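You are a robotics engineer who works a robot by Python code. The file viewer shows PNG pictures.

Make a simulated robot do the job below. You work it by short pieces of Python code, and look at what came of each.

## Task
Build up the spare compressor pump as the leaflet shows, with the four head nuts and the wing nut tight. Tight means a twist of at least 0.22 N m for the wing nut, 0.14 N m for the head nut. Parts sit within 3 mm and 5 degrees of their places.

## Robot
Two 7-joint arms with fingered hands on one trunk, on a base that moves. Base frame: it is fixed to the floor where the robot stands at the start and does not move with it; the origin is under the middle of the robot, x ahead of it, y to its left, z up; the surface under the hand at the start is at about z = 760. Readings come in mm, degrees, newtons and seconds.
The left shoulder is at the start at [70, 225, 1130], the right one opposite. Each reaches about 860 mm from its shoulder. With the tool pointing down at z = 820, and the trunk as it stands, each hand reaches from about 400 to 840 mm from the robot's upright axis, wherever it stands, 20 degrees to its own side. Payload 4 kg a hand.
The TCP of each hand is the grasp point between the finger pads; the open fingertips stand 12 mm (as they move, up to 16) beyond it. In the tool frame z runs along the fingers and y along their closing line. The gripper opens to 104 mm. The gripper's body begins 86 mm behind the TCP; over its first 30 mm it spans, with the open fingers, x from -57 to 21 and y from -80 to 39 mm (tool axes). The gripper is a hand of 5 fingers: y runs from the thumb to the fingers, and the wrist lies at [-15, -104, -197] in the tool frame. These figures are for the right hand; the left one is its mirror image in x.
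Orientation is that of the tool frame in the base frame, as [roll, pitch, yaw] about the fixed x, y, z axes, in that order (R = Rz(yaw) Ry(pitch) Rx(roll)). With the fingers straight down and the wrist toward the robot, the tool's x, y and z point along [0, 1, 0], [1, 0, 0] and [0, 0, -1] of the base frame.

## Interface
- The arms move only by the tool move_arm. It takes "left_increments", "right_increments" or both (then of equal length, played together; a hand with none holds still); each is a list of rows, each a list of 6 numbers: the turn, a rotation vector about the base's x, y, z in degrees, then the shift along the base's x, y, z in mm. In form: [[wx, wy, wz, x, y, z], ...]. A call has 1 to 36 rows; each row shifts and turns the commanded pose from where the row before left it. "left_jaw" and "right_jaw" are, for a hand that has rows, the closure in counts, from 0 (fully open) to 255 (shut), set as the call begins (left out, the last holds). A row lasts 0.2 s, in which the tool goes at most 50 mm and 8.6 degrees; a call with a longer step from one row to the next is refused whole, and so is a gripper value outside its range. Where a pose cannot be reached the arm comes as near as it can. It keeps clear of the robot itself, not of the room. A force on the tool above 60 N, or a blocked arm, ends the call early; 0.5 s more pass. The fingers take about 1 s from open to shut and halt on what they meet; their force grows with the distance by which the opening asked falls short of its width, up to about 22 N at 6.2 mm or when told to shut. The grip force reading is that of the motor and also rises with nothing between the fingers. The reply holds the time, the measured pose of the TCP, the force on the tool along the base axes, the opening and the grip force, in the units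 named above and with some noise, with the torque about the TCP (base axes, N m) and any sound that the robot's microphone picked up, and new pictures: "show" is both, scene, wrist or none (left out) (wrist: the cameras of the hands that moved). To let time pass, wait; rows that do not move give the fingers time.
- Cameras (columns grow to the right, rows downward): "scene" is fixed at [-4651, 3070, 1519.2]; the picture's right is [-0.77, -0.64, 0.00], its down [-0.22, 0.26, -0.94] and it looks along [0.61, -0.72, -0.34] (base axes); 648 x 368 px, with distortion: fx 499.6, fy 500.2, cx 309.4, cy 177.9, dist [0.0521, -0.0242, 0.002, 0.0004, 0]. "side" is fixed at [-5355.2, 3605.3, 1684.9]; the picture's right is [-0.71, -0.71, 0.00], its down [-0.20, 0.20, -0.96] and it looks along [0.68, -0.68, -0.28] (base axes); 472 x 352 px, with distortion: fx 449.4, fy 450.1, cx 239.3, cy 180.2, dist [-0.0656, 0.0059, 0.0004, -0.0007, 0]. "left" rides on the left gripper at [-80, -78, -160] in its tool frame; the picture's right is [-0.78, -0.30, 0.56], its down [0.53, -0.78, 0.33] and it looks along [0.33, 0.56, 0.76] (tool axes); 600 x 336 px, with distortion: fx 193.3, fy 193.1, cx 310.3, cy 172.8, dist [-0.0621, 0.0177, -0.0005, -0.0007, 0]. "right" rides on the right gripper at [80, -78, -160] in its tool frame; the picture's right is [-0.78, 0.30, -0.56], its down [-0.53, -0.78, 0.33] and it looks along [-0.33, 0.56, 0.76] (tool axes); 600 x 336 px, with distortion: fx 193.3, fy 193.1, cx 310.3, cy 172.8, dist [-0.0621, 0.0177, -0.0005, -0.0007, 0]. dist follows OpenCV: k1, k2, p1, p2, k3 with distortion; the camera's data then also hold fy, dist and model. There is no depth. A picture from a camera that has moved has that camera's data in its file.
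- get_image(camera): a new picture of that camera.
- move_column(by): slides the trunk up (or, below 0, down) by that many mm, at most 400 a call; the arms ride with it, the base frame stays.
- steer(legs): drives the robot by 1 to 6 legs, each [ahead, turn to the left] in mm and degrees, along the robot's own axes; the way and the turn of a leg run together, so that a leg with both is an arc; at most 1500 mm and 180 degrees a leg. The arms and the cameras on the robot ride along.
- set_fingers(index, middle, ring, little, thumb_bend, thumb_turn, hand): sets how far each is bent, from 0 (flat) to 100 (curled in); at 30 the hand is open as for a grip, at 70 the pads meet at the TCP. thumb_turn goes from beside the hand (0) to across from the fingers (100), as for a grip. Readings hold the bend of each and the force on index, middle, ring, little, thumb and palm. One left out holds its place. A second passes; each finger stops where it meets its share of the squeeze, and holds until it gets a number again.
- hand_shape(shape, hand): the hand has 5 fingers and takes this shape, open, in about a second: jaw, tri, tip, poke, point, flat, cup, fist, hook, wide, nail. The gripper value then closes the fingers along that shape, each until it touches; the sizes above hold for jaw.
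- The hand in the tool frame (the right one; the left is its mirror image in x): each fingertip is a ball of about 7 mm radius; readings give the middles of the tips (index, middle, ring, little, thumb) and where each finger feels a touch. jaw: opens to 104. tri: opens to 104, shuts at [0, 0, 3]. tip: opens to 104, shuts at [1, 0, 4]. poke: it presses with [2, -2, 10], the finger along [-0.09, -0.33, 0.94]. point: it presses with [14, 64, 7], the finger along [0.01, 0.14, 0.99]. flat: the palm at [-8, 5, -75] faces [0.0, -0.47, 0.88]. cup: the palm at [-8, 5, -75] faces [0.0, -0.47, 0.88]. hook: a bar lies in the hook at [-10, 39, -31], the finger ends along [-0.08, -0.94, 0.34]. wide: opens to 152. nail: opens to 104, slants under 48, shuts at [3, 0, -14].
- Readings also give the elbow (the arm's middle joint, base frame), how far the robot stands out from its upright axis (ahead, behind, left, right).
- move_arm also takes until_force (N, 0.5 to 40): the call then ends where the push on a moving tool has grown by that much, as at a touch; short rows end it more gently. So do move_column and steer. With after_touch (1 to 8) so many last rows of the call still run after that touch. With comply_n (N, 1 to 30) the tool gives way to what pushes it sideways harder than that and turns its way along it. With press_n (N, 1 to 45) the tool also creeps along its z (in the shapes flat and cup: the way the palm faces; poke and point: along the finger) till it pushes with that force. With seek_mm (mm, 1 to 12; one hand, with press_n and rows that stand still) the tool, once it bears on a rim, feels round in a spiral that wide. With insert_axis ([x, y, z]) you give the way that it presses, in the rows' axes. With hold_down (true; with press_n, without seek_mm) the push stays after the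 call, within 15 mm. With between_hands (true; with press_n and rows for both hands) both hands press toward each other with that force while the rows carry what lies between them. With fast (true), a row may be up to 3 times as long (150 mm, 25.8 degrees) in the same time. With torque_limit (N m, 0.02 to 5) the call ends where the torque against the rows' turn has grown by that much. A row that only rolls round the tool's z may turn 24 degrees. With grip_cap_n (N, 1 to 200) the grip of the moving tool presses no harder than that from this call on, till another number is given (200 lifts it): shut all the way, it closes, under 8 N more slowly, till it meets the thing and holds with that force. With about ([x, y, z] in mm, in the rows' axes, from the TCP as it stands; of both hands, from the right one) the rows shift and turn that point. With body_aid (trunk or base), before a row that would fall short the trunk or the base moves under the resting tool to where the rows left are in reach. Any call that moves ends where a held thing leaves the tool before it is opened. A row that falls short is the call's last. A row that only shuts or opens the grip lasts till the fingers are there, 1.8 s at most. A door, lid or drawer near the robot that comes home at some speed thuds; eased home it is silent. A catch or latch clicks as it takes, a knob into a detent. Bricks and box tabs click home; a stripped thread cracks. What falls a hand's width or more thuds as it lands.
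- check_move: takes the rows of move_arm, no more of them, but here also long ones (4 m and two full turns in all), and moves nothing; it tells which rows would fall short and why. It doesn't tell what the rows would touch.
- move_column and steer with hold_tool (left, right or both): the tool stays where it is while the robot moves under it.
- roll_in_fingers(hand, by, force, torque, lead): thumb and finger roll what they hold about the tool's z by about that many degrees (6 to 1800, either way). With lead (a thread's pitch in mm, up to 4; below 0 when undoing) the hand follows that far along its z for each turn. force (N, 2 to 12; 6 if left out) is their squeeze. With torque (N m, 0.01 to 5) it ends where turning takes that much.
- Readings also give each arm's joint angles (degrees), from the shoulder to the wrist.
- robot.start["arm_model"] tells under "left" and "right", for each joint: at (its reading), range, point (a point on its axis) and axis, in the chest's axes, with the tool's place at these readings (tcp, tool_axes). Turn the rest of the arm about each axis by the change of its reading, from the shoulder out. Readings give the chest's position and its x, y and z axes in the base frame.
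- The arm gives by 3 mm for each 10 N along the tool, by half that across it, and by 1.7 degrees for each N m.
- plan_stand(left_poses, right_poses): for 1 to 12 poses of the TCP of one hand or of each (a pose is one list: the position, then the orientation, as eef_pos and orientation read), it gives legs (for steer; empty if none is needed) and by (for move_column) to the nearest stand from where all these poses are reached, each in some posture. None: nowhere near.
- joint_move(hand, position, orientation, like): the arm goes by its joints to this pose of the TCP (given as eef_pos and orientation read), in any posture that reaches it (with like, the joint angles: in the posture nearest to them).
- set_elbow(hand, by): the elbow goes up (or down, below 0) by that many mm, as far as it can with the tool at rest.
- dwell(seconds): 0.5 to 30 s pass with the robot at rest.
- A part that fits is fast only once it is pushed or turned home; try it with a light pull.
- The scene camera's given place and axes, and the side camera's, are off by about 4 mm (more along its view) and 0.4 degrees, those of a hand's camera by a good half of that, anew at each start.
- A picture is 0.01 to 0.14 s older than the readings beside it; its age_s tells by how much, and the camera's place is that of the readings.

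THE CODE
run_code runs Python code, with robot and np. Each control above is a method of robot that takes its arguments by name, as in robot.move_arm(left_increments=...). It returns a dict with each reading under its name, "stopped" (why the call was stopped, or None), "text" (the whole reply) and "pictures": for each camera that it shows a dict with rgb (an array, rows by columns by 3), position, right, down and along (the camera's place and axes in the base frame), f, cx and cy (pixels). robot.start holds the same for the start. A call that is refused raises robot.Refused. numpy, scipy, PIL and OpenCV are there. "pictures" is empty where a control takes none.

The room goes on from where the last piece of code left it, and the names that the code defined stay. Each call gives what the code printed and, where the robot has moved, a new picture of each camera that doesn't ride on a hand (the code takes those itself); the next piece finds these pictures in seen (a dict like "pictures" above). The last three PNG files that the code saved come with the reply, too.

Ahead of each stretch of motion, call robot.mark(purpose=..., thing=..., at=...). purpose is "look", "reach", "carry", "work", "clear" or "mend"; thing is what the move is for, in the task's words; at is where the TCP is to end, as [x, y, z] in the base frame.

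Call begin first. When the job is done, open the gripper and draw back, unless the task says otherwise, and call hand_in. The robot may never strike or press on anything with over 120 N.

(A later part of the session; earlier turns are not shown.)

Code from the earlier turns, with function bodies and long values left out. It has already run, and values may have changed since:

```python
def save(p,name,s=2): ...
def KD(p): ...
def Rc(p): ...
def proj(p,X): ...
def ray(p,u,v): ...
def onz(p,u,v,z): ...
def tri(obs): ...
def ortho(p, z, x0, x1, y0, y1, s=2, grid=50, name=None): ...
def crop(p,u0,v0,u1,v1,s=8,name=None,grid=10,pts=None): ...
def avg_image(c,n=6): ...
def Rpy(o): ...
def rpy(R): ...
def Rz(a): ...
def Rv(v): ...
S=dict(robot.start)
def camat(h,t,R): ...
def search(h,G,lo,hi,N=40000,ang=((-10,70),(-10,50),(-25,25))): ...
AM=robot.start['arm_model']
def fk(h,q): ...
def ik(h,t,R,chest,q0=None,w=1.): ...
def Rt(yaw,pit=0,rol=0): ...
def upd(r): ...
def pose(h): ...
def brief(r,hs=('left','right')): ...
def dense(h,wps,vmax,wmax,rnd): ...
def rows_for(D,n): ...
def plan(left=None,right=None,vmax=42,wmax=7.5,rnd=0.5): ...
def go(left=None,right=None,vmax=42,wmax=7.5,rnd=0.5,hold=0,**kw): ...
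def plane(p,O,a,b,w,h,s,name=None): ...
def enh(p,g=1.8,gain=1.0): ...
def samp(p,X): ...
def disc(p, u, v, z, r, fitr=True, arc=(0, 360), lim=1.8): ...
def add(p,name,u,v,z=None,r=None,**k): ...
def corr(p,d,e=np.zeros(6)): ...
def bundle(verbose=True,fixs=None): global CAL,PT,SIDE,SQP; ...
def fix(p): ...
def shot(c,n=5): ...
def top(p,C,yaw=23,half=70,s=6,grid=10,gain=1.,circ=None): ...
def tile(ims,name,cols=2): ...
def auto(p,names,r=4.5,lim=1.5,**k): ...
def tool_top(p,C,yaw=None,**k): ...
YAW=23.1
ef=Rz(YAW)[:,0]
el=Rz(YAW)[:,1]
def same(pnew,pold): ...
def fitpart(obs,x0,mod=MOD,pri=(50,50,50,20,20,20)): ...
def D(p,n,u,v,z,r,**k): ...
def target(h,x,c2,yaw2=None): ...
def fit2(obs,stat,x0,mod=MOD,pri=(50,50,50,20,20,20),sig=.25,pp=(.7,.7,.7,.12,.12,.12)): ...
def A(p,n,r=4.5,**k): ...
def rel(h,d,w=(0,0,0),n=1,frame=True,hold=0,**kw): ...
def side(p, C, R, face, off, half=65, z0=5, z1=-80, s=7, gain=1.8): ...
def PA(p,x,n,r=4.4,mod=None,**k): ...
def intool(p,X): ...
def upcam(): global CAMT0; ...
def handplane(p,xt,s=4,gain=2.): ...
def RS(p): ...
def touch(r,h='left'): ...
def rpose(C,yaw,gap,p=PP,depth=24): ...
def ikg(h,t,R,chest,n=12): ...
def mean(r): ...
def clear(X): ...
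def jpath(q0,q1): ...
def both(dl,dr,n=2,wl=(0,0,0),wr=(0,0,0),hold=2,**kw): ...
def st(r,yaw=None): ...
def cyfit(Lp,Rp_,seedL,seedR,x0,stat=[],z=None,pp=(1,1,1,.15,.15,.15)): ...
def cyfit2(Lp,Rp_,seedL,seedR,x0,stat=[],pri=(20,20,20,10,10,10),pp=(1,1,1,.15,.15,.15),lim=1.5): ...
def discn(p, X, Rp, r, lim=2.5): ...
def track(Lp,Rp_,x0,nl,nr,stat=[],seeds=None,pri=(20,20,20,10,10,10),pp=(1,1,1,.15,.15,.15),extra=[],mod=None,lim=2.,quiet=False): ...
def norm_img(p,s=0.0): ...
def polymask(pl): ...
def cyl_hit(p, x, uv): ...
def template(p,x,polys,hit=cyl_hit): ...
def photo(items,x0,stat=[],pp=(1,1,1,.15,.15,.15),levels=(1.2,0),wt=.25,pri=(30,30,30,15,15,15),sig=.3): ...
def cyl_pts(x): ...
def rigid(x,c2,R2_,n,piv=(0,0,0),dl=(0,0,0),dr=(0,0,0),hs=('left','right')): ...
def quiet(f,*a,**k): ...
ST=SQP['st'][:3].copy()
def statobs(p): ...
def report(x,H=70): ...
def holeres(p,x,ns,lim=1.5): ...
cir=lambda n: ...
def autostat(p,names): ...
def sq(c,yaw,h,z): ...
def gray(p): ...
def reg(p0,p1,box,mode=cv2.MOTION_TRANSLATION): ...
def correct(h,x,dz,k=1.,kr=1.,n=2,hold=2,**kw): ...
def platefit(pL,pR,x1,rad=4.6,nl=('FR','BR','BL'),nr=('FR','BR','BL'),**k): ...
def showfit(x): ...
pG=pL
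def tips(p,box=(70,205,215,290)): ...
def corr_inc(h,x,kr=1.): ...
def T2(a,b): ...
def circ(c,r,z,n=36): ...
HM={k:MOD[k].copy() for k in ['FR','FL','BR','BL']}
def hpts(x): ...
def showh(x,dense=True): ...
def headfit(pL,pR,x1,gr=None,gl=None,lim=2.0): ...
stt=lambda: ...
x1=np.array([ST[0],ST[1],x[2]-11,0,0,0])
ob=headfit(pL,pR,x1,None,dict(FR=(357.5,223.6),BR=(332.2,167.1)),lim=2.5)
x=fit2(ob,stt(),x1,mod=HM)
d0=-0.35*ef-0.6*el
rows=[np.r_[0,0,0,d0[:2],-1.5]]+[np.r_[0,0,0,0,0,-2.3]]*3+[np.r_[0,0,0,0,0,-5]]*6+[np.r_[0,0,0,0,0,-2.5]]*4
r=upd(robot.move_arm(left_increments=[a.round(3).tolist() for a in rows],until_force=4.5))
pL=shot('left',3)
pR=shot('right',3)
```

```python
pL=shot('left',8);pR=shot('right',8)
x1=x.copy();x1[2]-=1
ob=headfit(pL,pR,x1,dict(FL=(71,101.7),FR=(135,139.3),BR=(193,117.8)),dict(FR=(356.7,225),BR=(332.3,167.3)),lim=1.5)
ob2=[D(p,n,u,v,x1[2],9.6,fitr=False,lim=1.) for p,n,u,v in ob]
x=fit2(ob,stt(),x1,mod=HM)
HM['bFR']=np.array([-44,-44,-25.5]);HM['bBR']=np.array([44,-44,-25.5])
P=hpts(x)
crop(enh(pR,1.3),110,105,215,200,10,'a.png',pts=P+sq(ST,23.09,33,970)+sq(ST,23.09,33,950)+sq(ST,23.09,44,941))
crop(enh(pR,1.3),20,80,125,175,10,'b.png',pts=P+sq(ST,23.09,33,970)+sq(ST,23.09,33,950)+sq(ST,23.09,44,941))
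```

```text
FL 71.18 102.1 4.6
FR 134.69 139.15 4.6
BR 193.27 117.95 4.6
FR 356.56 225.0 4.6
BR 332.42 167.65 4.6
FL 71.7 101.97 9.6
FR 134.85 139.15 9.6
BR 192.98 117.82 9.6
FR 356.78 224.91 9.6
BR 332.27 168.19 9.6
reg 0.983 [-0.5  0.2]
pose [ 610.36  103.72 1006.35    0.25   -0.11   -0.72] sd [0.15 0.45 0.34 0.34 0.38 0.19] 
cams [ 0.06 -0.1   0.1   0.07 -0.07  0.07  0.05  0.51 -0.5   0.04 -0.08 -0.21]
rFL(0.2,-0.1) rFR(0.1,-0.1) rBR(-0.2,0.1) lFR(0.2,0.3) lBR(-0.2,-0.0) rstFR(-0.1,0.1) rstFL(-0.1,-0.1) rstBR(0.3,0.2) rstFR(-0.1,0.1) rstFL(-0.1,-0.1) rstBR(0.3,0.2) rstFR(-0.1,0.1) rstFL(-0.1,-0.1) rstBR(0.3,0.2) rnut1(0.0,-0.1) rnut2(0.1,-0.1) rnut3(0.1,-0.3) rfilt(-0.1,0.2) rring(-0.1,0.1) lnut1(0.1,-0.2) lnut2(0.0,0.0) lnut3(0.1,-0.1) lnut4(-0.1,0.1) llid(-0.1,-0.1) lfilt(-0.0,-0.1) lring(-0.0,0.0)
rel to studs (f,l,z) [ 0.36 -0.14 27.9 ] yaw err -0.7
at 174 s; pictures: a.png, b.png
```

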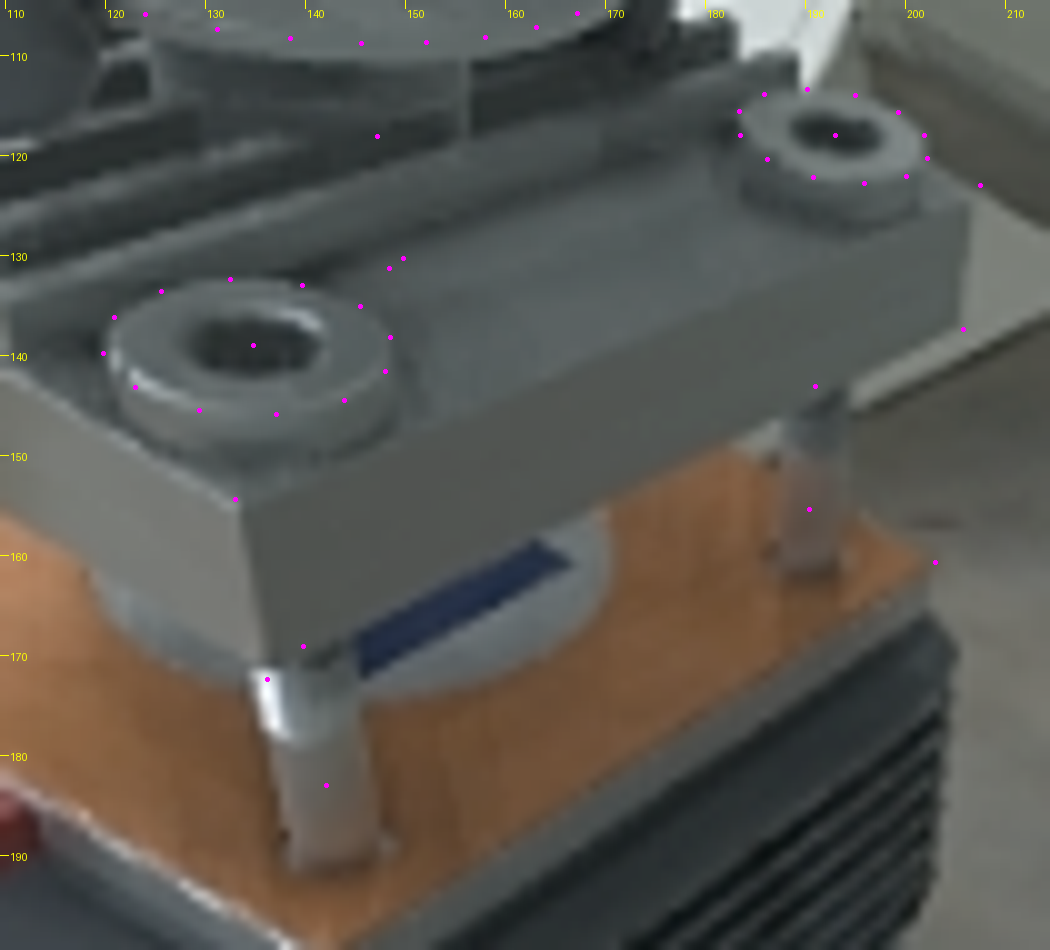

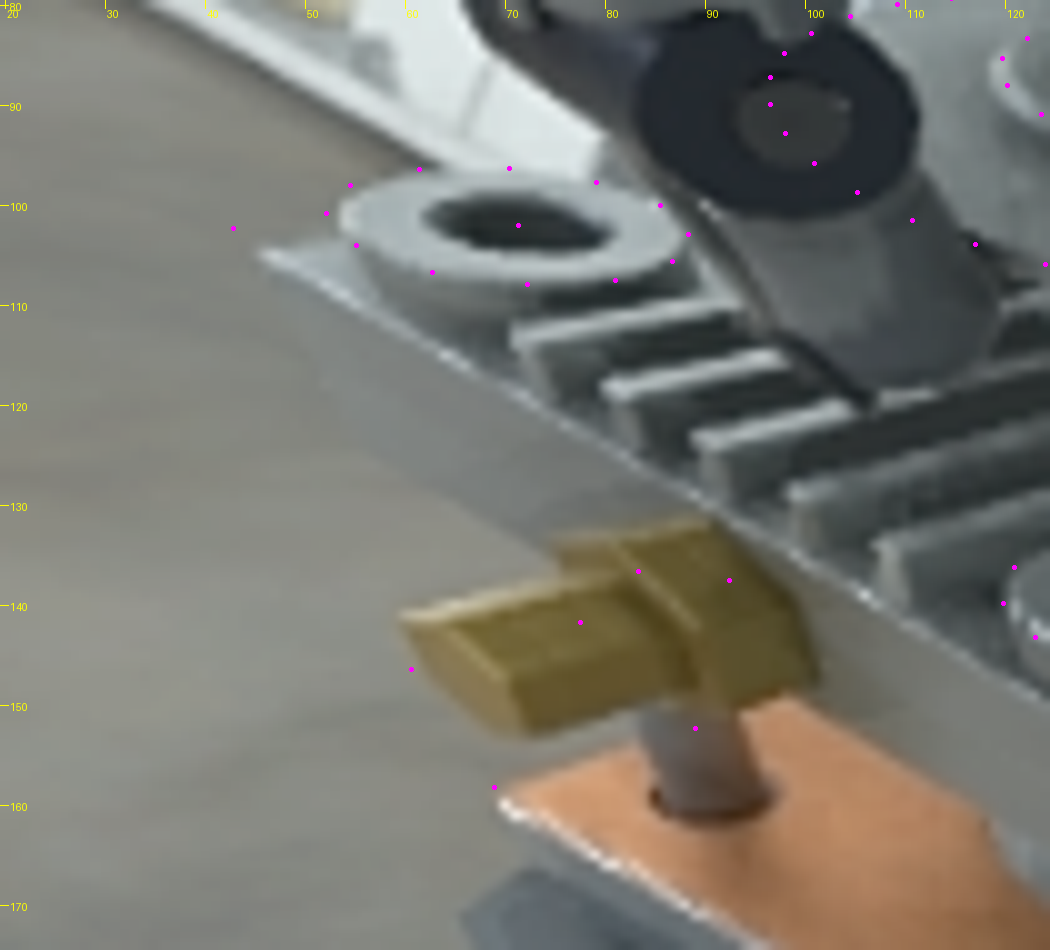

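```python
print(r['text'])
r=upd(robot.dwell(seconds=0.8));brief(r);mean(r)
```

```text
time: 173.8
left_eef_pos: [612.1, 101.1, 1015.9]
left_orientation: [-175.5, 1.8, 115.5]
left_contact_force: [0.4, -0.5, -3.8]
left_torque: [0.0, -0.02, -0.02]
left_grip_width: 39.6
left_grip_force: 16.1
left_shape: tri
left_bend: [55.0, 57.0, 100.0, 100.0, 55.0, 100.0]
left_finger forces: [17.1, 8.5, 0.1, 0.0, 14.3, 0.0]
left_fingertips: [[-8.8, 27.7, 2.5], [9.0, 24.0, 2.4], [24.6, -3.9, -65.4], [37.5, -5.5, -70.5], [0.2, -28.5, 2.5]]
left_touch: [[-7.6, 28.2, -0.5], [9.3, 27.3, -0.8], -, -, [1.2, -24.0, -1.7]]
left_joint angles: [50.1, 17.0, -51.5, 88.8, 17.7, -97.5, 70.3]
left_elbow: [326.7, 309.3, 1133.6]
right_eef_pos: [690.0, -75.0, 999.2]
right_orientation: [159.1, -15.0, 125.9]
right_contact_force: [1.2, -0.3, 0.9]
right_torque: [0.01, -0.01, -0.02]
right_grip_width: 39.7
right_grip_force: 0.0
right_shape: tip
right_bend: [55.0, 93.0, 95.0, 96.0, 55.0, 100.0]
right_finger forces: [0.0, 0.1, 0.1, 0.0, 0.1, 0.0]
right_fingertips: [[-0.2, 26.0, 3.1], [-7.5, -3.7, -48.1], [-24.6, -7.5, -54.9], [-35.9, -8.9, -60.8], [0.0, -27.4, 2.9]]
right_joint angles: [65.6, 32.4, -83.2, 69.6, 92.0, -18.9, -4.2]
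right_elbow: [332.7, -386.0, 1214.7]
left joints allow a turn about the tool's z of: [150.0, -90.0]
trunk travel left (down, up): [-826.0, 114.0]
robot x, y, heading: [-2.9, 2.7, 0.2]
stands out: [733.0, 270.0, 384.0, 456.0]
chest position: [1.4, 0.6, 1330.8]
chest axes: [[1.0, 0.0, -0.0007], [0.0, 1.0, -0.0001], [0.0007, 0.0001, 1.0]]
stopped in row 4 (left hand): the force on the tool changed by as much as was asked; the commanded pose now lies on the row's line, as far along as the tool got
t 174.6 stopped None
  left [609.7, 101.0, 1016.0] [-175.4, 2.0, 115.5] F [0.2, -0.3, -3.8] T [0.03, 0.0, -0.04] w 39.6 g 16.3 ff [17.3, 8.2, 0.0, 0.0, 14.0, 0.1]
  right [690.2, -75.1, 999.3] [159.1, -15.0, 125.9] F [-0.2, -0.1, 0.0] T [0.02, 0.03, -0.01] w 39.7 g 0.1 ff [0.0, 0.1, 0.0, 0.1, 0.0, 0.0]
['left_mean force: [-0.07, -0.04, -4.28]', 'right_mean force: [0.08, -0.16, -0.1]']
at 175 s; pictures: scene, side
```

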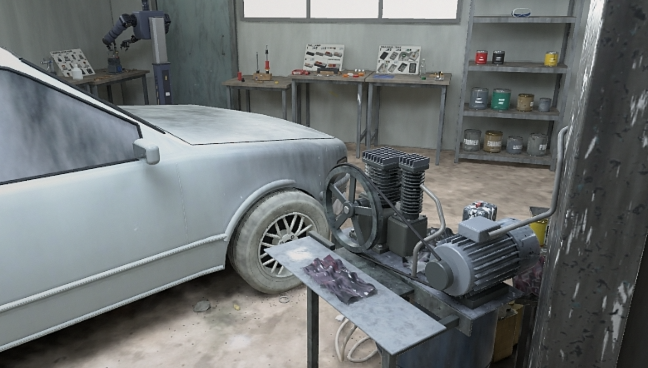

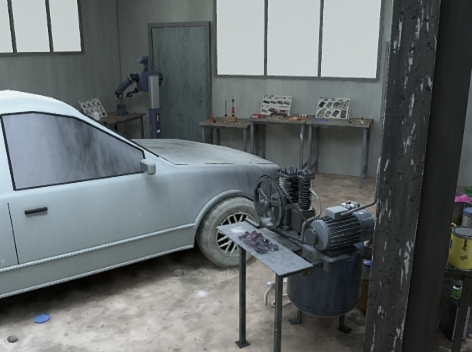

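```python
pL=shot('left',12);pR=shot('right',12)
ob=headfit(pL,pR,x,None,None,lim=1.5)
x=fit2(ob,stt(),x,mod=HM)
G=sq(ST,23.09,43.3,940)+[PT[n] for n in ['stFR','stBR','stBL']]+sq(ST,23.09,33,940)+sq(ST,23.09,33,960)
T=Rz(YAW)@Rv(x[3:])
Hb=[x[:3]+T@np.array(p) for k in ['FR','BR'] for zz in (0,-26) for p in circ(HM[k],4.6,zz,16)]+[x[:3]+T@np.array([a*43.3,b*43.3,zz]) for a in(1,-1) for b in (1,-1) for zz in (-4,-26)]
crop(enh(pL,1.5,1.1),310,150,410,270,9,'a.png',pts=G+Hb)
crop(enh(pL,1.5,1.1),340,208,375,243,24,'b.png',pts=G+Hb)
```

```text
FL 70.68 101.98 4.6
FR 135.43 139.26 4.6
BR 193.17 118.37 4.6
FR 356.47 225.19 4.6
BR 332.36 167.61 4.6
reg 0.98 [-0.7  0.3]
pose [ 610.37  103.24 1006.6     0.52    0.5    -0.23] sd [0.16 0.45 0.34 0.34 0.38 0.19] 
cams [ 0.   -0.16  0.    0.09 -0.06  0.07  0.02  0.75 -0.69 -0.06 -0.07 -0.17]
rFL(0.2,-0.1) rFR(-0.1,-0.1) rBR(-0.1,0.1) lFR(0.4,0.0) lBR(-0.3,0.2) rstFR(-0.1,0.1) rstFL(-0.1,-0.1) rstBR(0.3,0.2) rstFR(-0.1,0.1) rstFL(-0.1,-0.1) rstBR(0.3,0.2) rstFR(-0.1,0.1) rstFL(-0.1,-0.1) rstBR(0.3,0.2) rnut1(0.0,-0.1) rnut2(0.2,-0.1) rnut3(0.0,-0.3) rfilt(-0.1,0.2) rring(-0.1,0.1) lnut1(-0.1,-0.0) lnut2(0.1,0.1) lnut3(0.1,-0.1) lnut4(0.0,0.1) llid(-0.1,-0.1) lfilt(-0.1,-0.1) lring(-0.1,-0.1)
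rel to studs (f,l,z) [ 0.18 -0.6  28.15] yaw err -0.22
at 175 s; pictures: a.png, b.png
```

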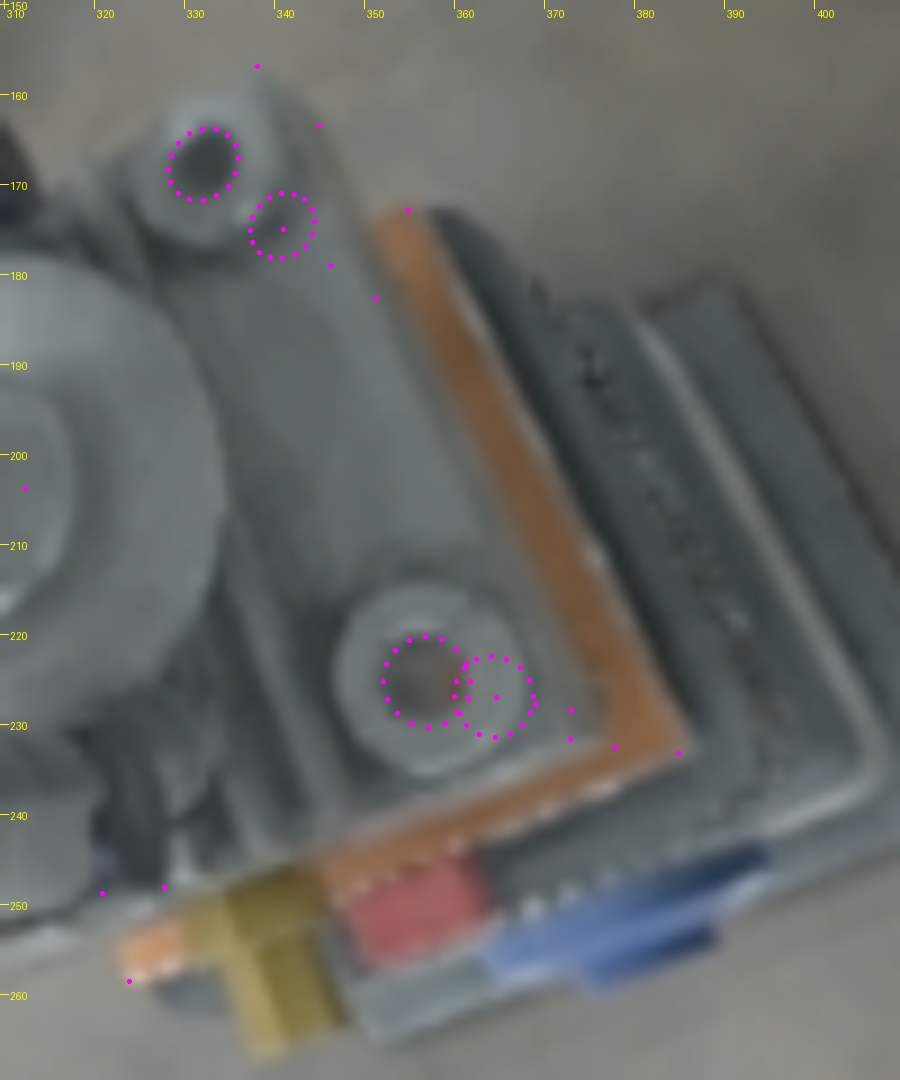

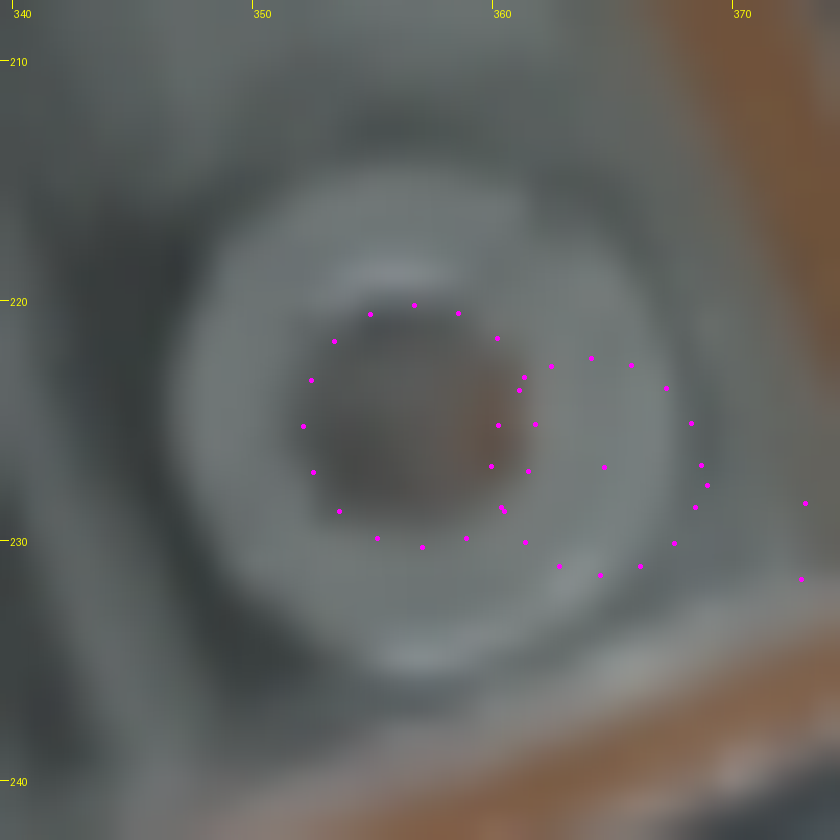

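```python
d0=-0.1*ef-1.7*el
rows=[np.r_[0,0,0.2,d0[:2],0.4],np.zeros(6)]+[np.r_[0,0,0,0,0,-1.5]]*3+[np.r_[0,0,0,0,0,-3]]*1+[np.r_[0,0,0,0,0,-5]]*5+[np.r_[0,0,0,0,0,-2.5]]*5
r=upd(robot.move_arm(left_increments=[a.round(3).tolist() for a in rows],until_force=4.5));brief(r,['left']);print(touch(r))
pL=shot('left',5);pR=shot('right',5)
tile([crop(enh(pR,1.3),50,70,220,225,5),crop(enh(pL,1.3),260,130,410,280,5)],'a.png')
```

```text
t 177.2 stopped stopped in row 11 (left hand): the force on the tool changed by as much as was asked; the commanded pose now lies on the row's line, as far along as the tool got
  left [610.6, 100.0, 995.9] [-174.9, 1.9, 115.7] F [0.1, 1.1, -5.0] T [-0.02, 0.04, 0.02] w 39.2 g 16.0 ff [17.9, 8.9, 0.1, 0.1, 13.8, 0.1]
['left_touch: [[-8.5, 28.3, 1.0], [8.8, 28.3, -2.7], -, -, [0.2, -24.5, -2.4]]']
at 177 s; pictures: scene, side, a.png
```

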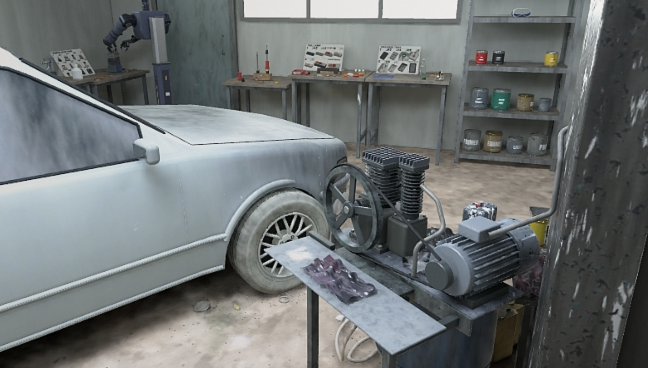

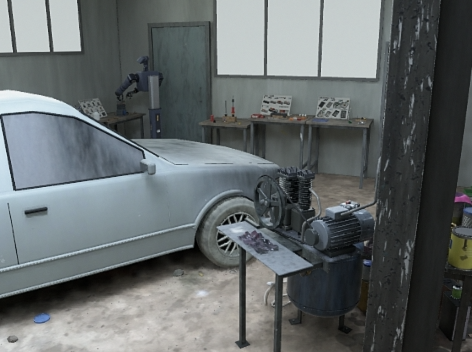

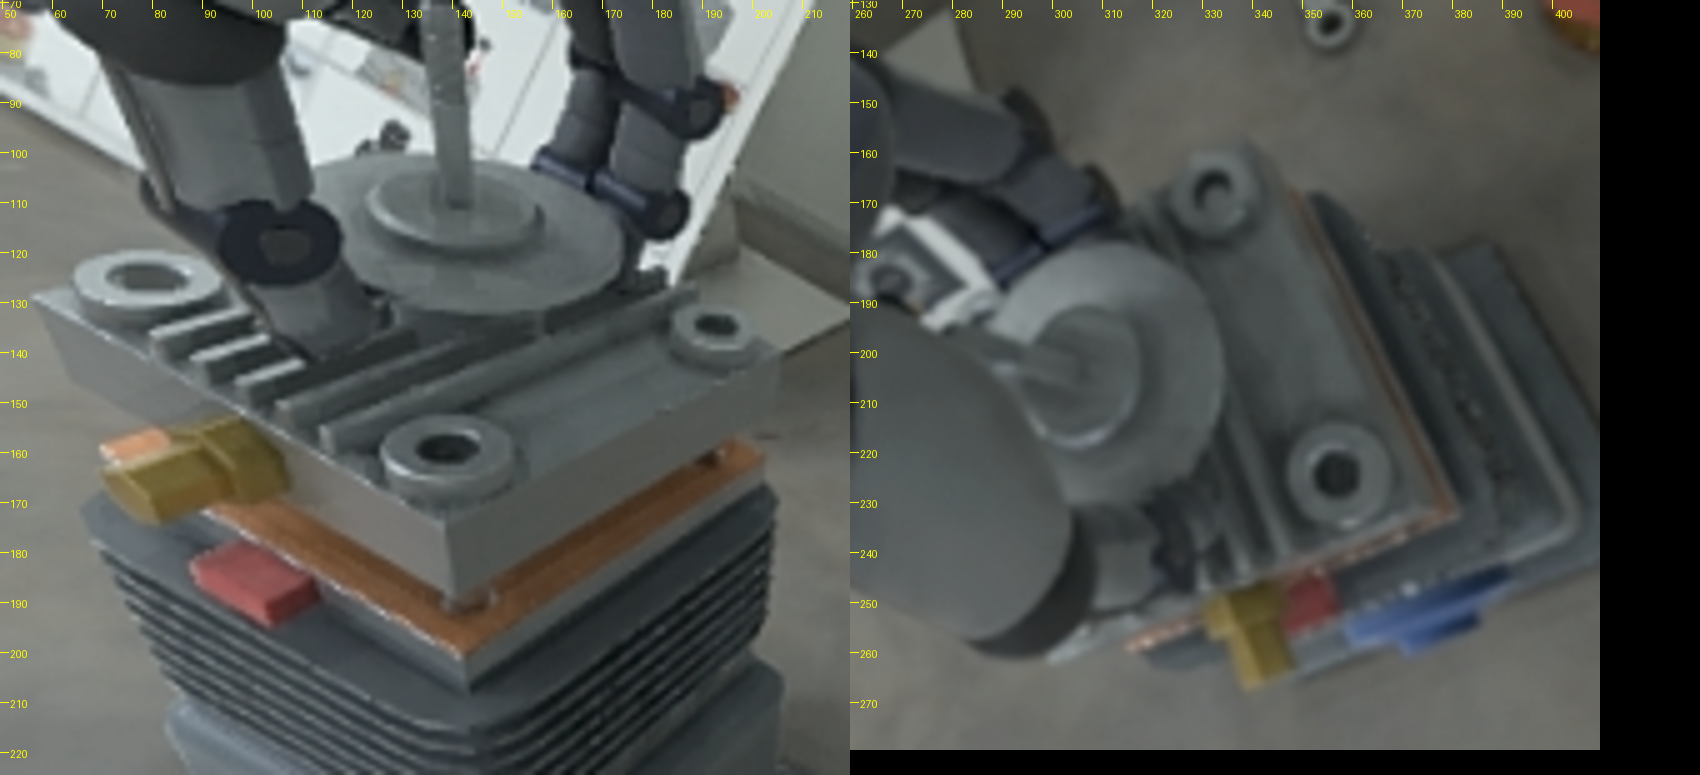

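```python
x1=x.copy();x1[2]-=20
ob=headfit(pL,pR,x1,dict(FL=(79,125),FR=(139,159.5),BR=(192.7,134.7)),dict(FR=(357,224.5),BR=(332.3,167.3)),lim=1.5)
x=fit2(ob,stt(),x1,mod=HM)
d0=0.7*el
rows=[np.r_[0,0,0,d0[:2],0.0]]+[np.r_[0,0,0,0,0,-1.5]]*3+[np.r_[0,0,0,0,0,-4]]*4+[np.r_[0,0,0,0,0,-2.5]]*3
r=upd(robot.move_arm(left_increments=[a.round(3).tolist() for a in rows],until_force=5.5));brief(r,['left']);print(touch(r))
pL=shot('left',5);pR=shot('right',5)
tile([crop(enh(pR,1.3),50,70,220,225,5),crop(enh(pL,1.3),260,130,410,280,5)],'a.png')
```

```text
FL 78.85 125.02 4.6
FR 139.08 159.31 4.6
BR 192.9 134.56 4.6
FR 356.88 224.55 4.6
BR 331.87 167.29 4.6
reg 0.98 [-0.6  0.4]
pose [610.01 101.43 985.02   0.14   0.27   0.15] sd [0.16 0.45 0.38 0.39 0.42 0.2 ] 
cams [ 0.02 -0.08  0.12  0.08 -0.05  0.08  0.44  0.13  0.03  0.05 -0.09 -0.16]
rFL(0.2,-0.1) rFR(0.0,-0.1) rBR(-0.3,0.0) lFR(0.2,0.1) lBR(-0.1,0.1) rstFR(-0.1,0.1) rstFL(-0.1,-0.1) rstBR(0.3,0.2) rstFR(-0.1,0.1) rstFL(-0.1,-0.1) rstBR(0.3,0.2) rstFR(-0.1,0.1) rstFL(-0.1,-0.1) rstBR(0.3,0.2) rnut1(0.1,-0.1) rnut2(0.1,-0.1) rnut3(-0.0,-0.3) rfilt(-0.0,0.2) rring(-0.1,0.1) lnut1(-0.0,-0.1) lnut2(0.1,0.0) lnut3(0.0,-0.1) lnut4(-0.1,0.0) llid(-0.0,-0.0) lfilt(-0.0,0.0) lring(-0.0,-0.1)
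rel to studs (f,l,z) [-0.86 -2.11  6.57] yaw err 0.16
t 179.7 stopped stopped in row 10 (left hand): the force on the tool changed by as much as was asked; the commanded pose now lies on the row's line, as far along as the tool got
  left [610.2, 98.1, 978.3] [-175.4, 1.9, 115.7] F [-0.1, 0.1, -4.0] T [0.03, -0.04, -0.02] w 39.7 g 16.4 ff [18.2, 9.7, 0.0, 0.0, 14.1, 0.1]
['left_touch: [[-8.2, 28.1, 1.5], [9.8, 27.5, -0.1], -, -, [0.7, -23.8, -1.2]]']
at 180 s; pictures: scene, side, a.png
```

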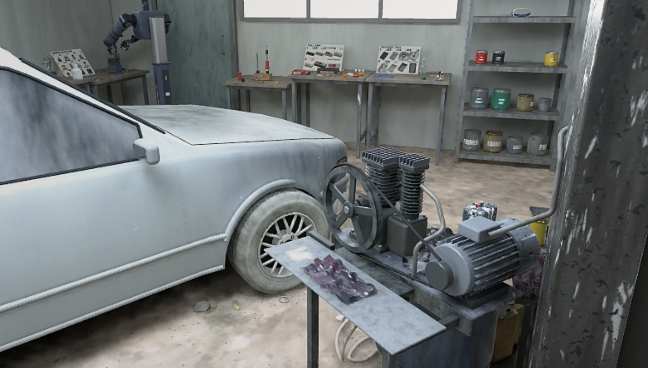

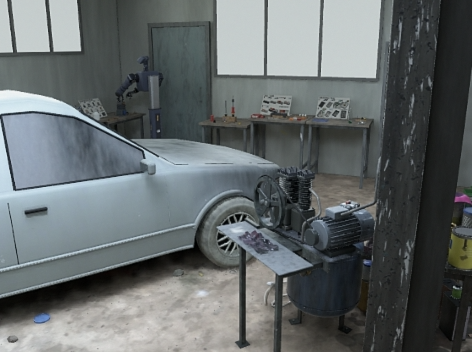

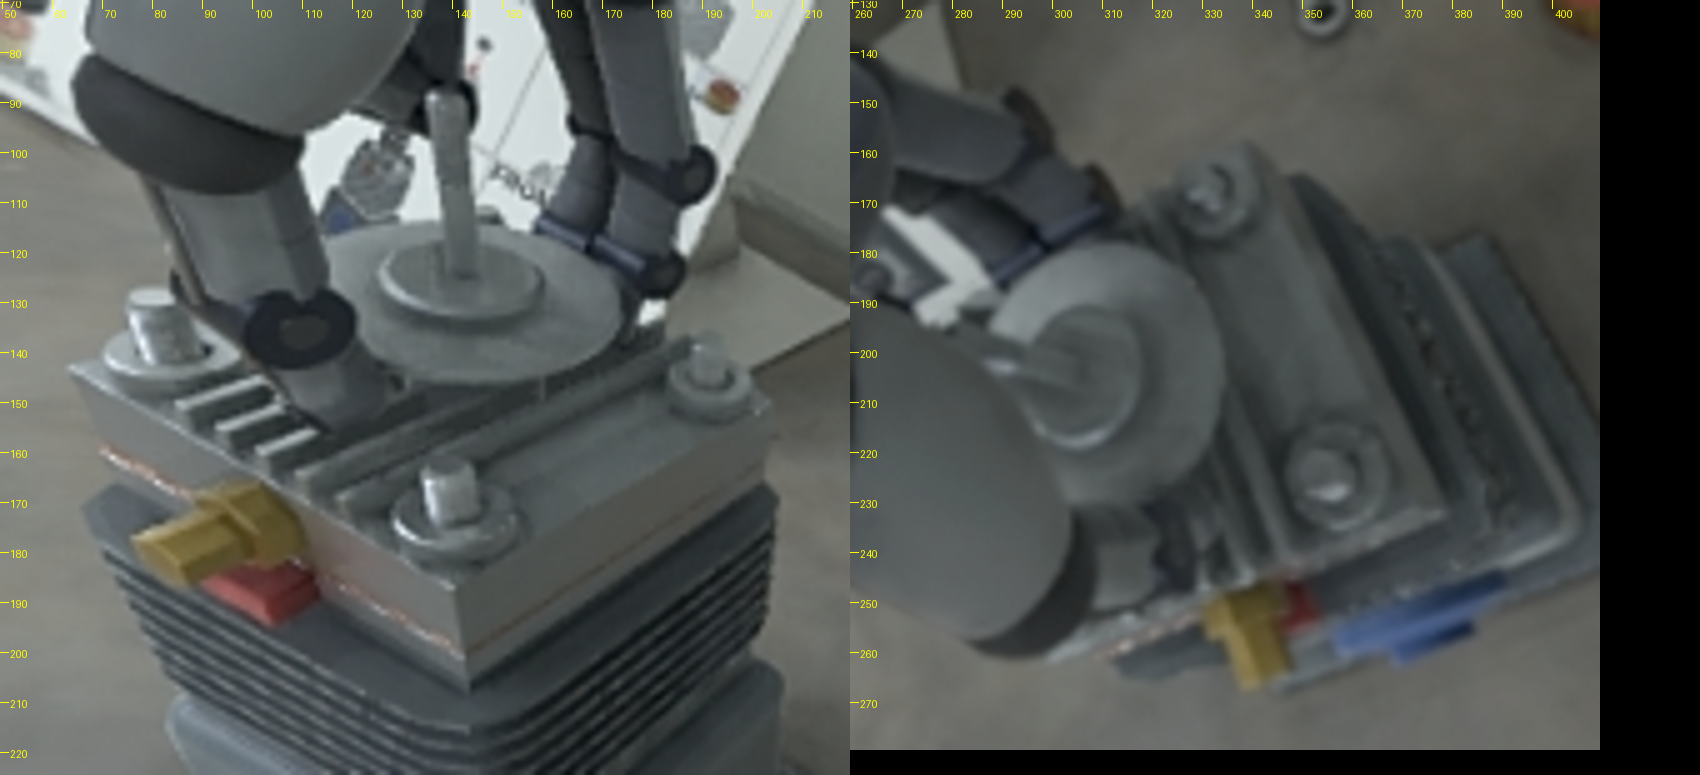

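```python
robot.mark(purpose="clear",thing="head",at=[610,98,1060])
r=rel('left',[0,0,-0.3],n=3,left_jaw=55);print(touch(r),r['left_fingertips'])
pL=shot('left',5);pR=shot('right',8);pRh=pR
tile([crop(enh(pR,1.3),50,70,220,225,5),crop(enh(pL,1.3),260,130,410,280,5)],'a.png')
print('bench front edge',[onz(pG,u,v,762).round(0) for u,v in [(316,312),(450,262),(598,212)]])
print(AM['left']['point'],AM['left']['tcp'])
```

```text
t 181.8 stopped None
  left [610.6, 99.9, 978.8] [-175.5, 2.0, 115.6] F [0.4, 0.4, 2.0] T [-0.02, -0.08, 0.02] w 81.4 g 0.1 ff [0.2, 1.9, 0.0, 0.1, 0.0, 0.0]
['left_touch: [-, [9.6, 47.1, 10.0], -, -, -]'] [[-8.4, 48.4, 3.5], [8.8, 48.3, 4.2], [25.2, -6.1, -55.7], [36.4, -7.1, -62.3], [0.4, -49.2, 3.2]]
bench front edge [array([200., 564., 762.]), array([265., 409., 762.]), array([306., 304., 762.])]
[[69.8, 154.9, 0.1], [69.8, 224.9, 0.1], [114.0, 312.8, -10.4], [228.6, 514.2, -18.9], [271.7, 470.9, 61.8], [335.2, 349.2, 221.8], [368.2, 349.2, 177.8]] [439.5, 334.2, 24.4]
at 182 s; pictures: scene, side, a.png
```

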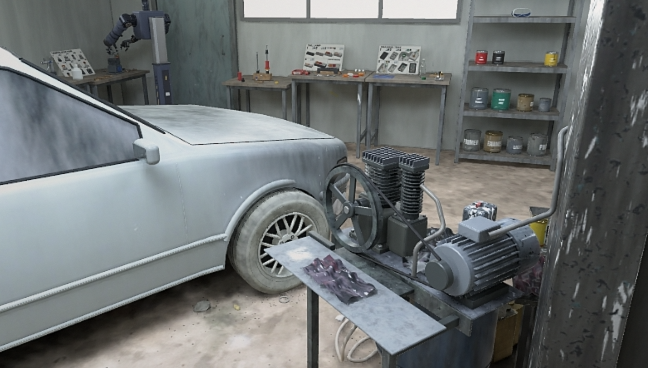

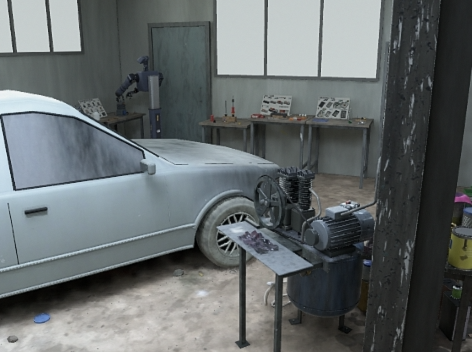

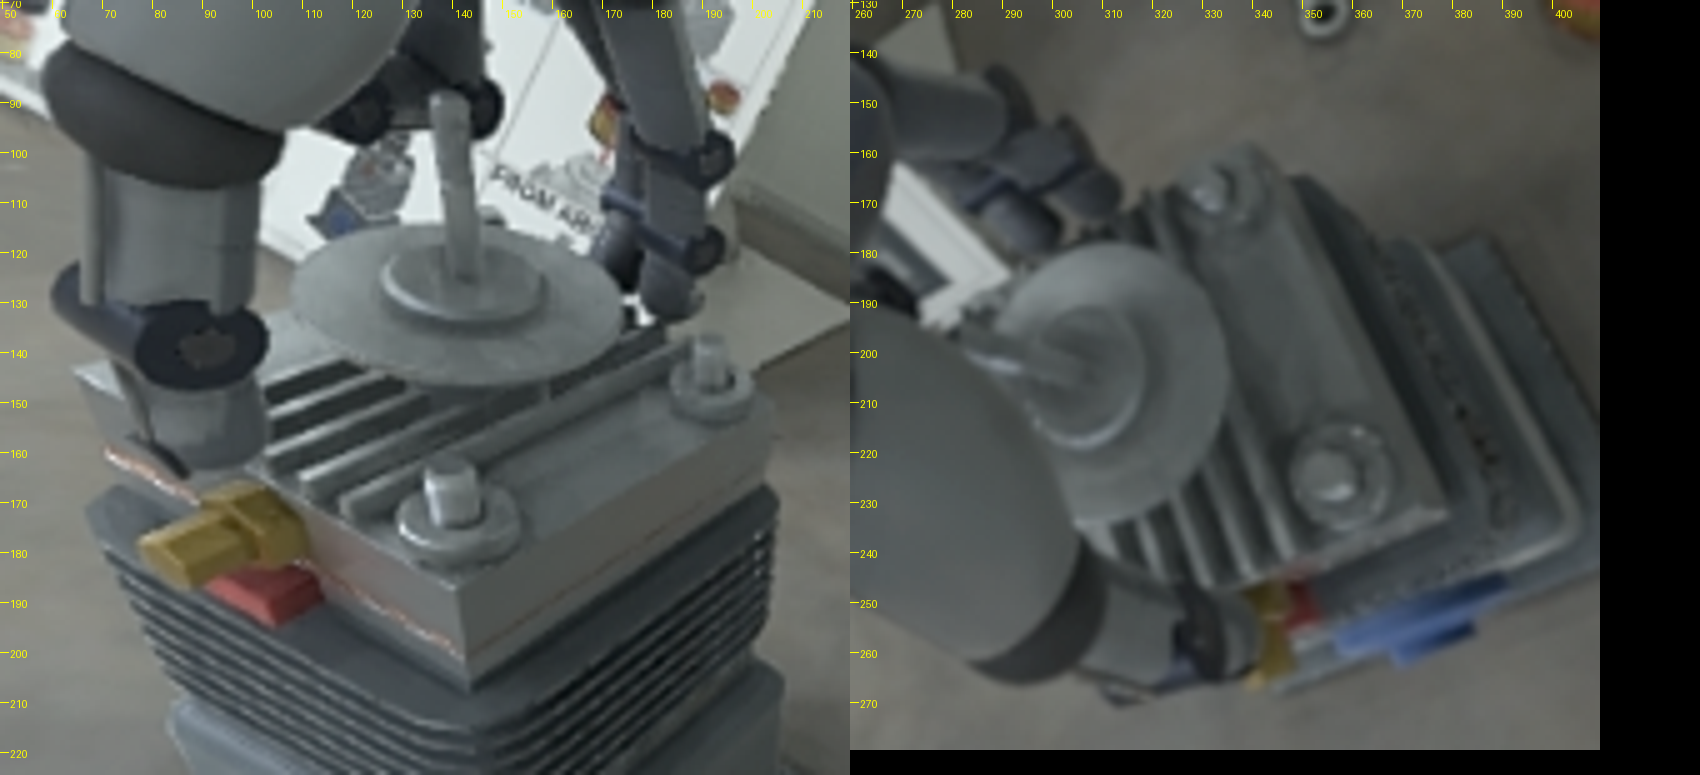

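```python
P_=lambda n,z: np.r_[PT[n][:2],z]
poses=[('L n1','left',P_('nut1',763),0),('L n2','left',P_('nut2',763),0),('L n1 -30','left',P_('nut1',763),-30),('L n1 30','left',P_('nut1',763),30),('L FL68','left',P_('stFL',965),68),('L FL45','left',P_('stFL',965),45),('L BL-22','left',P_('stBL',965),-22),('L BL-55','left',P_('stBL',965),-55),
('R n3','right',P_('nut3',763),0),('R n4','right',P_('nut4',763),0),('R n4 40','right',P_('nut4',763),40),('R FR-22','right',P_('stFR',965),-22),('R FR0','right',P_('stFR',965),0),('R BR68','right',P_('stBR',965),68),('R BR40','right',P_('stBR',965),40),
('R filt','right',P_('filt',778),15),('R lid','right',P_('lid',775),10),('R wing','right',np.array([697,-180,770]),23),('R top','right',np.r_[ST[:2],1040],23),('R top','right',np.r_[ST[:2],1060],23)]
import itertools
res={}
for sh,cz in [(0,1330),(0,1250),(0,1180),(80,1330),(80,1260),(80,1200)]:
    chs=np.array([0,0,cz])+sh*np.array([1,0,0]);out=[]
    for nm,h,t_,yw in poses:
        q0=S[h+'_joint angles'] if h=='left' else [44,11,-60,84,0,-60,64]
        q,e,m,elb=ik(h,t_,Rt(yw),chs,q0);out.append('%s:%s'%(nm,('%.0f'%m if e<1 else 'X%.0f'%e)))
    print(sh,cz,' | '.join(out))
```

```text
0 1330 L n1:13 | L n2:X14 | L n1 -30:18 | L n1 30:X16 | L FL68:6 | L FL45:16 | L BL-22:58 | L BL-55:56 | R n3:31 | R n4:34 | R n4 40:X4 | R FR-22:20 | R FR0:28 | R BR68:21 | R BR40:25 | R filt:X99 | R lid:X95 | R wing:X6 | R top:27 | R top:28
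0 1250 L n1:24 | L n2:14 | L n1 -30:29 | L n1 30:12 | L FL68:17 | L FL45:15 | L BL-22:50 | L BL-55:55 | R n3:40 | R n4:43 | R n4 40:43 | R FR-22:16 | R FR0:30 | R BR68:25 | R BR40:28 | R filt:X65 | R lid:X61 | R wing:43 | R top:27 | R top:27
0 1180 L n1:28 | L n2:20 | L n1 -30:33 | L n1 30:18 | L FL68:18 | L FL45:13 | L BL-22:36 | L BL-55:48 | R n3:43 | R n4:45 | R n4 40:49 | R FR-22:22 | R FR0:22 | R BR68:26 | R BR40:29 | R filt:X42 | R lid:X38 | R wing:47 | R top:27 | R top:27
80 1330 L n1:25 | L n2:17 | L n1 -30:31 | L n1 30:15 | L FL68:3 | L FL45:19 | L BL-22:39 | L BL-55:49 | R n3:42 | R n4:45 | R n4 40:48 | R FR-22:11 | R FR0:27 | R BR68:33 | R BR40:33 | R filt:X37 | R lid:X32 | R wing:48 | R top:31 | R top:31
80 1260 L n1:30 | L n2:23 | L n1 -30:36 | L n1 30:21 | L FL68:16 | L FL45:20 | L BL-22:34 | L BL-55:44 | R n3:47 | R n4:51 | R n4 40:54 | R FR-22:17 | R FR0:21 | R BR68:35 | R BR40:35 | R filt:X6 | R lid:11 | R wing:53 | R top:32 | R top:31
80 1200 L n1:33 | L n2:26 | L n1 -30:39 | L n1 30:22 | L FL68:19 | L FL45:22 | L BL-22:31 | L BL-55:41 | R n3:48 | R n4:50 | R n4 40:59 | R FR-22:23 | R FR0:18 | R BR68:36 | R BR40:36 | R filt:22 | R lid:33 | R wing:58 | R top:27 | R top:26
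at 182 s; pictures: none, as the robot has not moved
```

```python
pL=shot('left',12);pR=shot('right',12)
x_=fit2([],autostat(pR,['nut1','nut2','nut3','filt','ring'])+autostat(pL,['nut1','nut2','nut3','nut4','lid','filt','ring']),x) if False else None
save(pL,'L.png')
ims=[]
for n in ['nut1','nut2','nut3','nut4']:
    ims.append(top(enh(pR,1.3),PT[n],yaw=0,half=20,s=10,grid=0))
for n in ['nut1','nut2','nut3','nut4']:
    ims.append(top(enh(pL,1.3),PT[n],yaw=0,half=20,s=10,grid=0))
tile(ims,'a.png',cols=4)
```

```text
at 182 s; pictures: L.png, a.png
```

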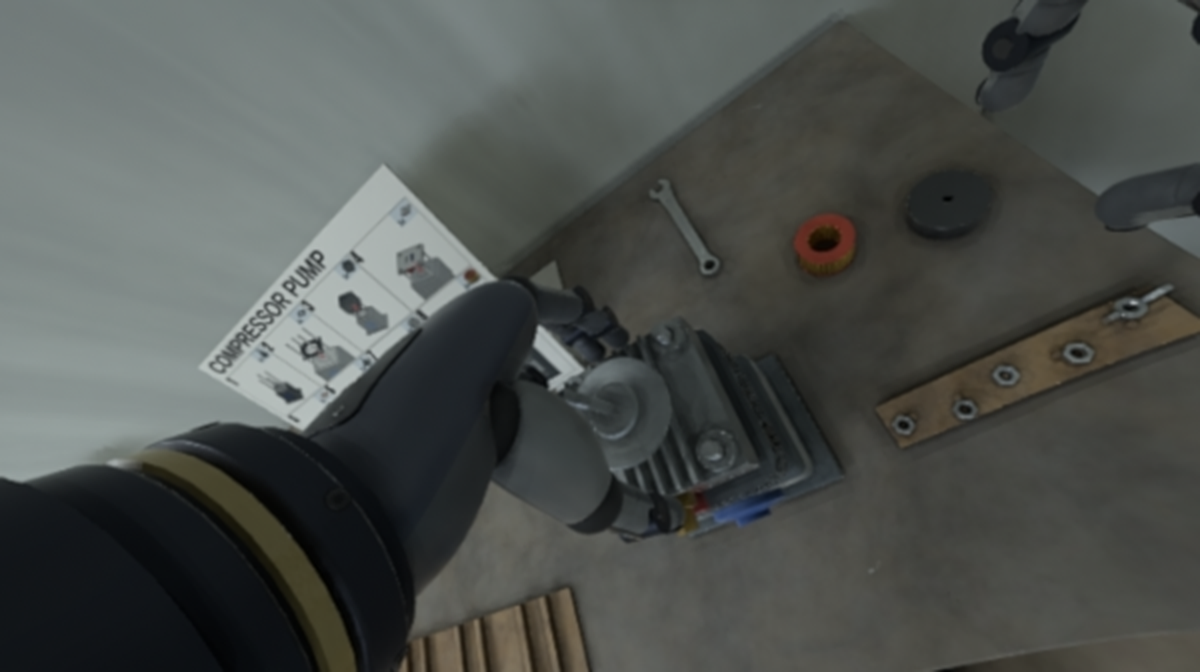

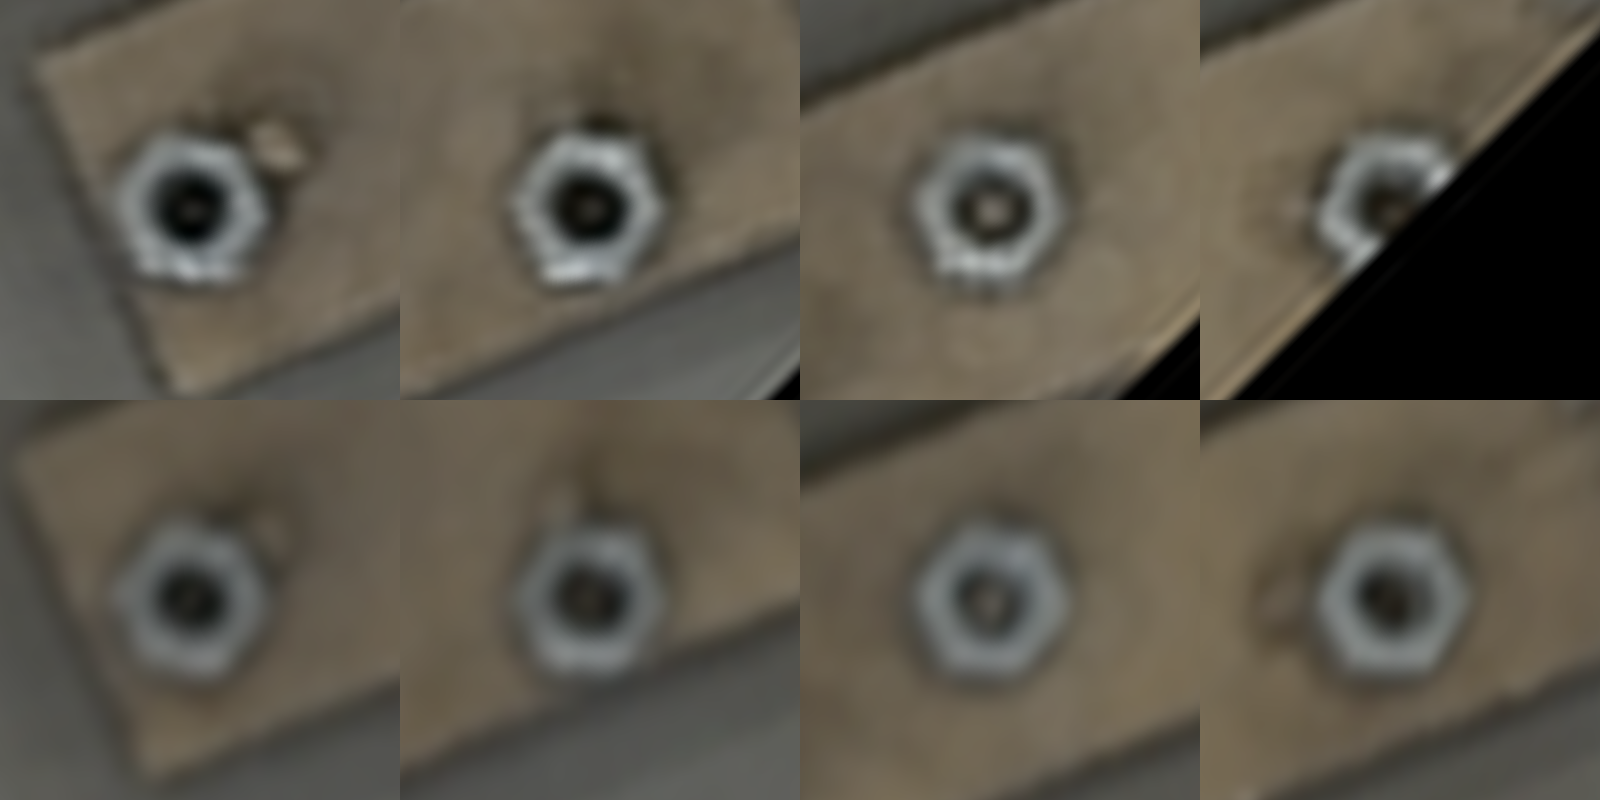

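```python
tl,Rl=pose('left');tr,Rr_=pose('right')
off=np.array([100,0,-110.])
Lobs=np.r_[(ST[:2]+3*ef[:2]+205*el[:2]),1000];RLobs=Rt(16,20,-16)
Rn3=np.r_[PT['nut3'][:2],845];RRn=Rt(-3)
wl=[(tl+[0,0,72],Rl),(tl+[-70,70,105],Rt(22,8,-5)),(Lobs-off,RLobs)]
wr=[(Rn3-off,RRn)]
a=plan(wl,wr,rnd=.4);c=robot.check_move(**a);print(c['text'])
for h,t_,R_,q0 in [('left',Lobs,RLobs,S['left_joint angles']),('right',Rn3,RRn,S['right_joint angles'])]:
    print(h,[np.round(v,0) for v in ik(h,t_,R_,np.array([100,0,1220.]),q0)])
cam=camat('left',Lobs,RLobs);print(cam['position'],[proj(cam,PT[n]).round(0) for n in ['stFL','stFR','stBL','stBR']])
```

```text
left hand would fall short: row 10, 11 (row 10: joint 4 at its end (1 is at the shoulder); short by 19.0 mm and 2.0 degrees; the last pose is in reach with the trunk moved by 50.0 mm; with body_aid the robot looks for a place from which the rows are in reach)
left fingertips at the last pose, as now bent (base frame): [[478.0, 298.0, 1123.0], [476.0, 314.0, 1119.0], [399.0, 325.0, 1151.0], [394.0, 337.0, 1153.0], [389.0, 280.0, 1090.0]]
right fingertips at the last pose, as now bent (base frame): [[583.0, -109.0, 952.0], [552.0, -115.0, 1003.0], [548.0, -132.0, 1010.0], [546.0, -143.0, 1016.0], [530.0, -106.0, 952.0]]
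left [array([-13.,  39.,  14., 144.,  26., -72.,  43.]), np.float64(12.0), np.float64(0.0), array([132., 436., 968.])]
right [array([ 59.,  34., -82., 102.,  27., -74.,  76.]), np.float64(0.0), np.float64(41.0), array([ 415., -394., 1076.])]
[ 412.4  225.9 1140. ] [array([494., 157.]), array([553., 124.]), array([438., 133.]), array([483., 107.])]
at 182 s; pictures: scene, side
```

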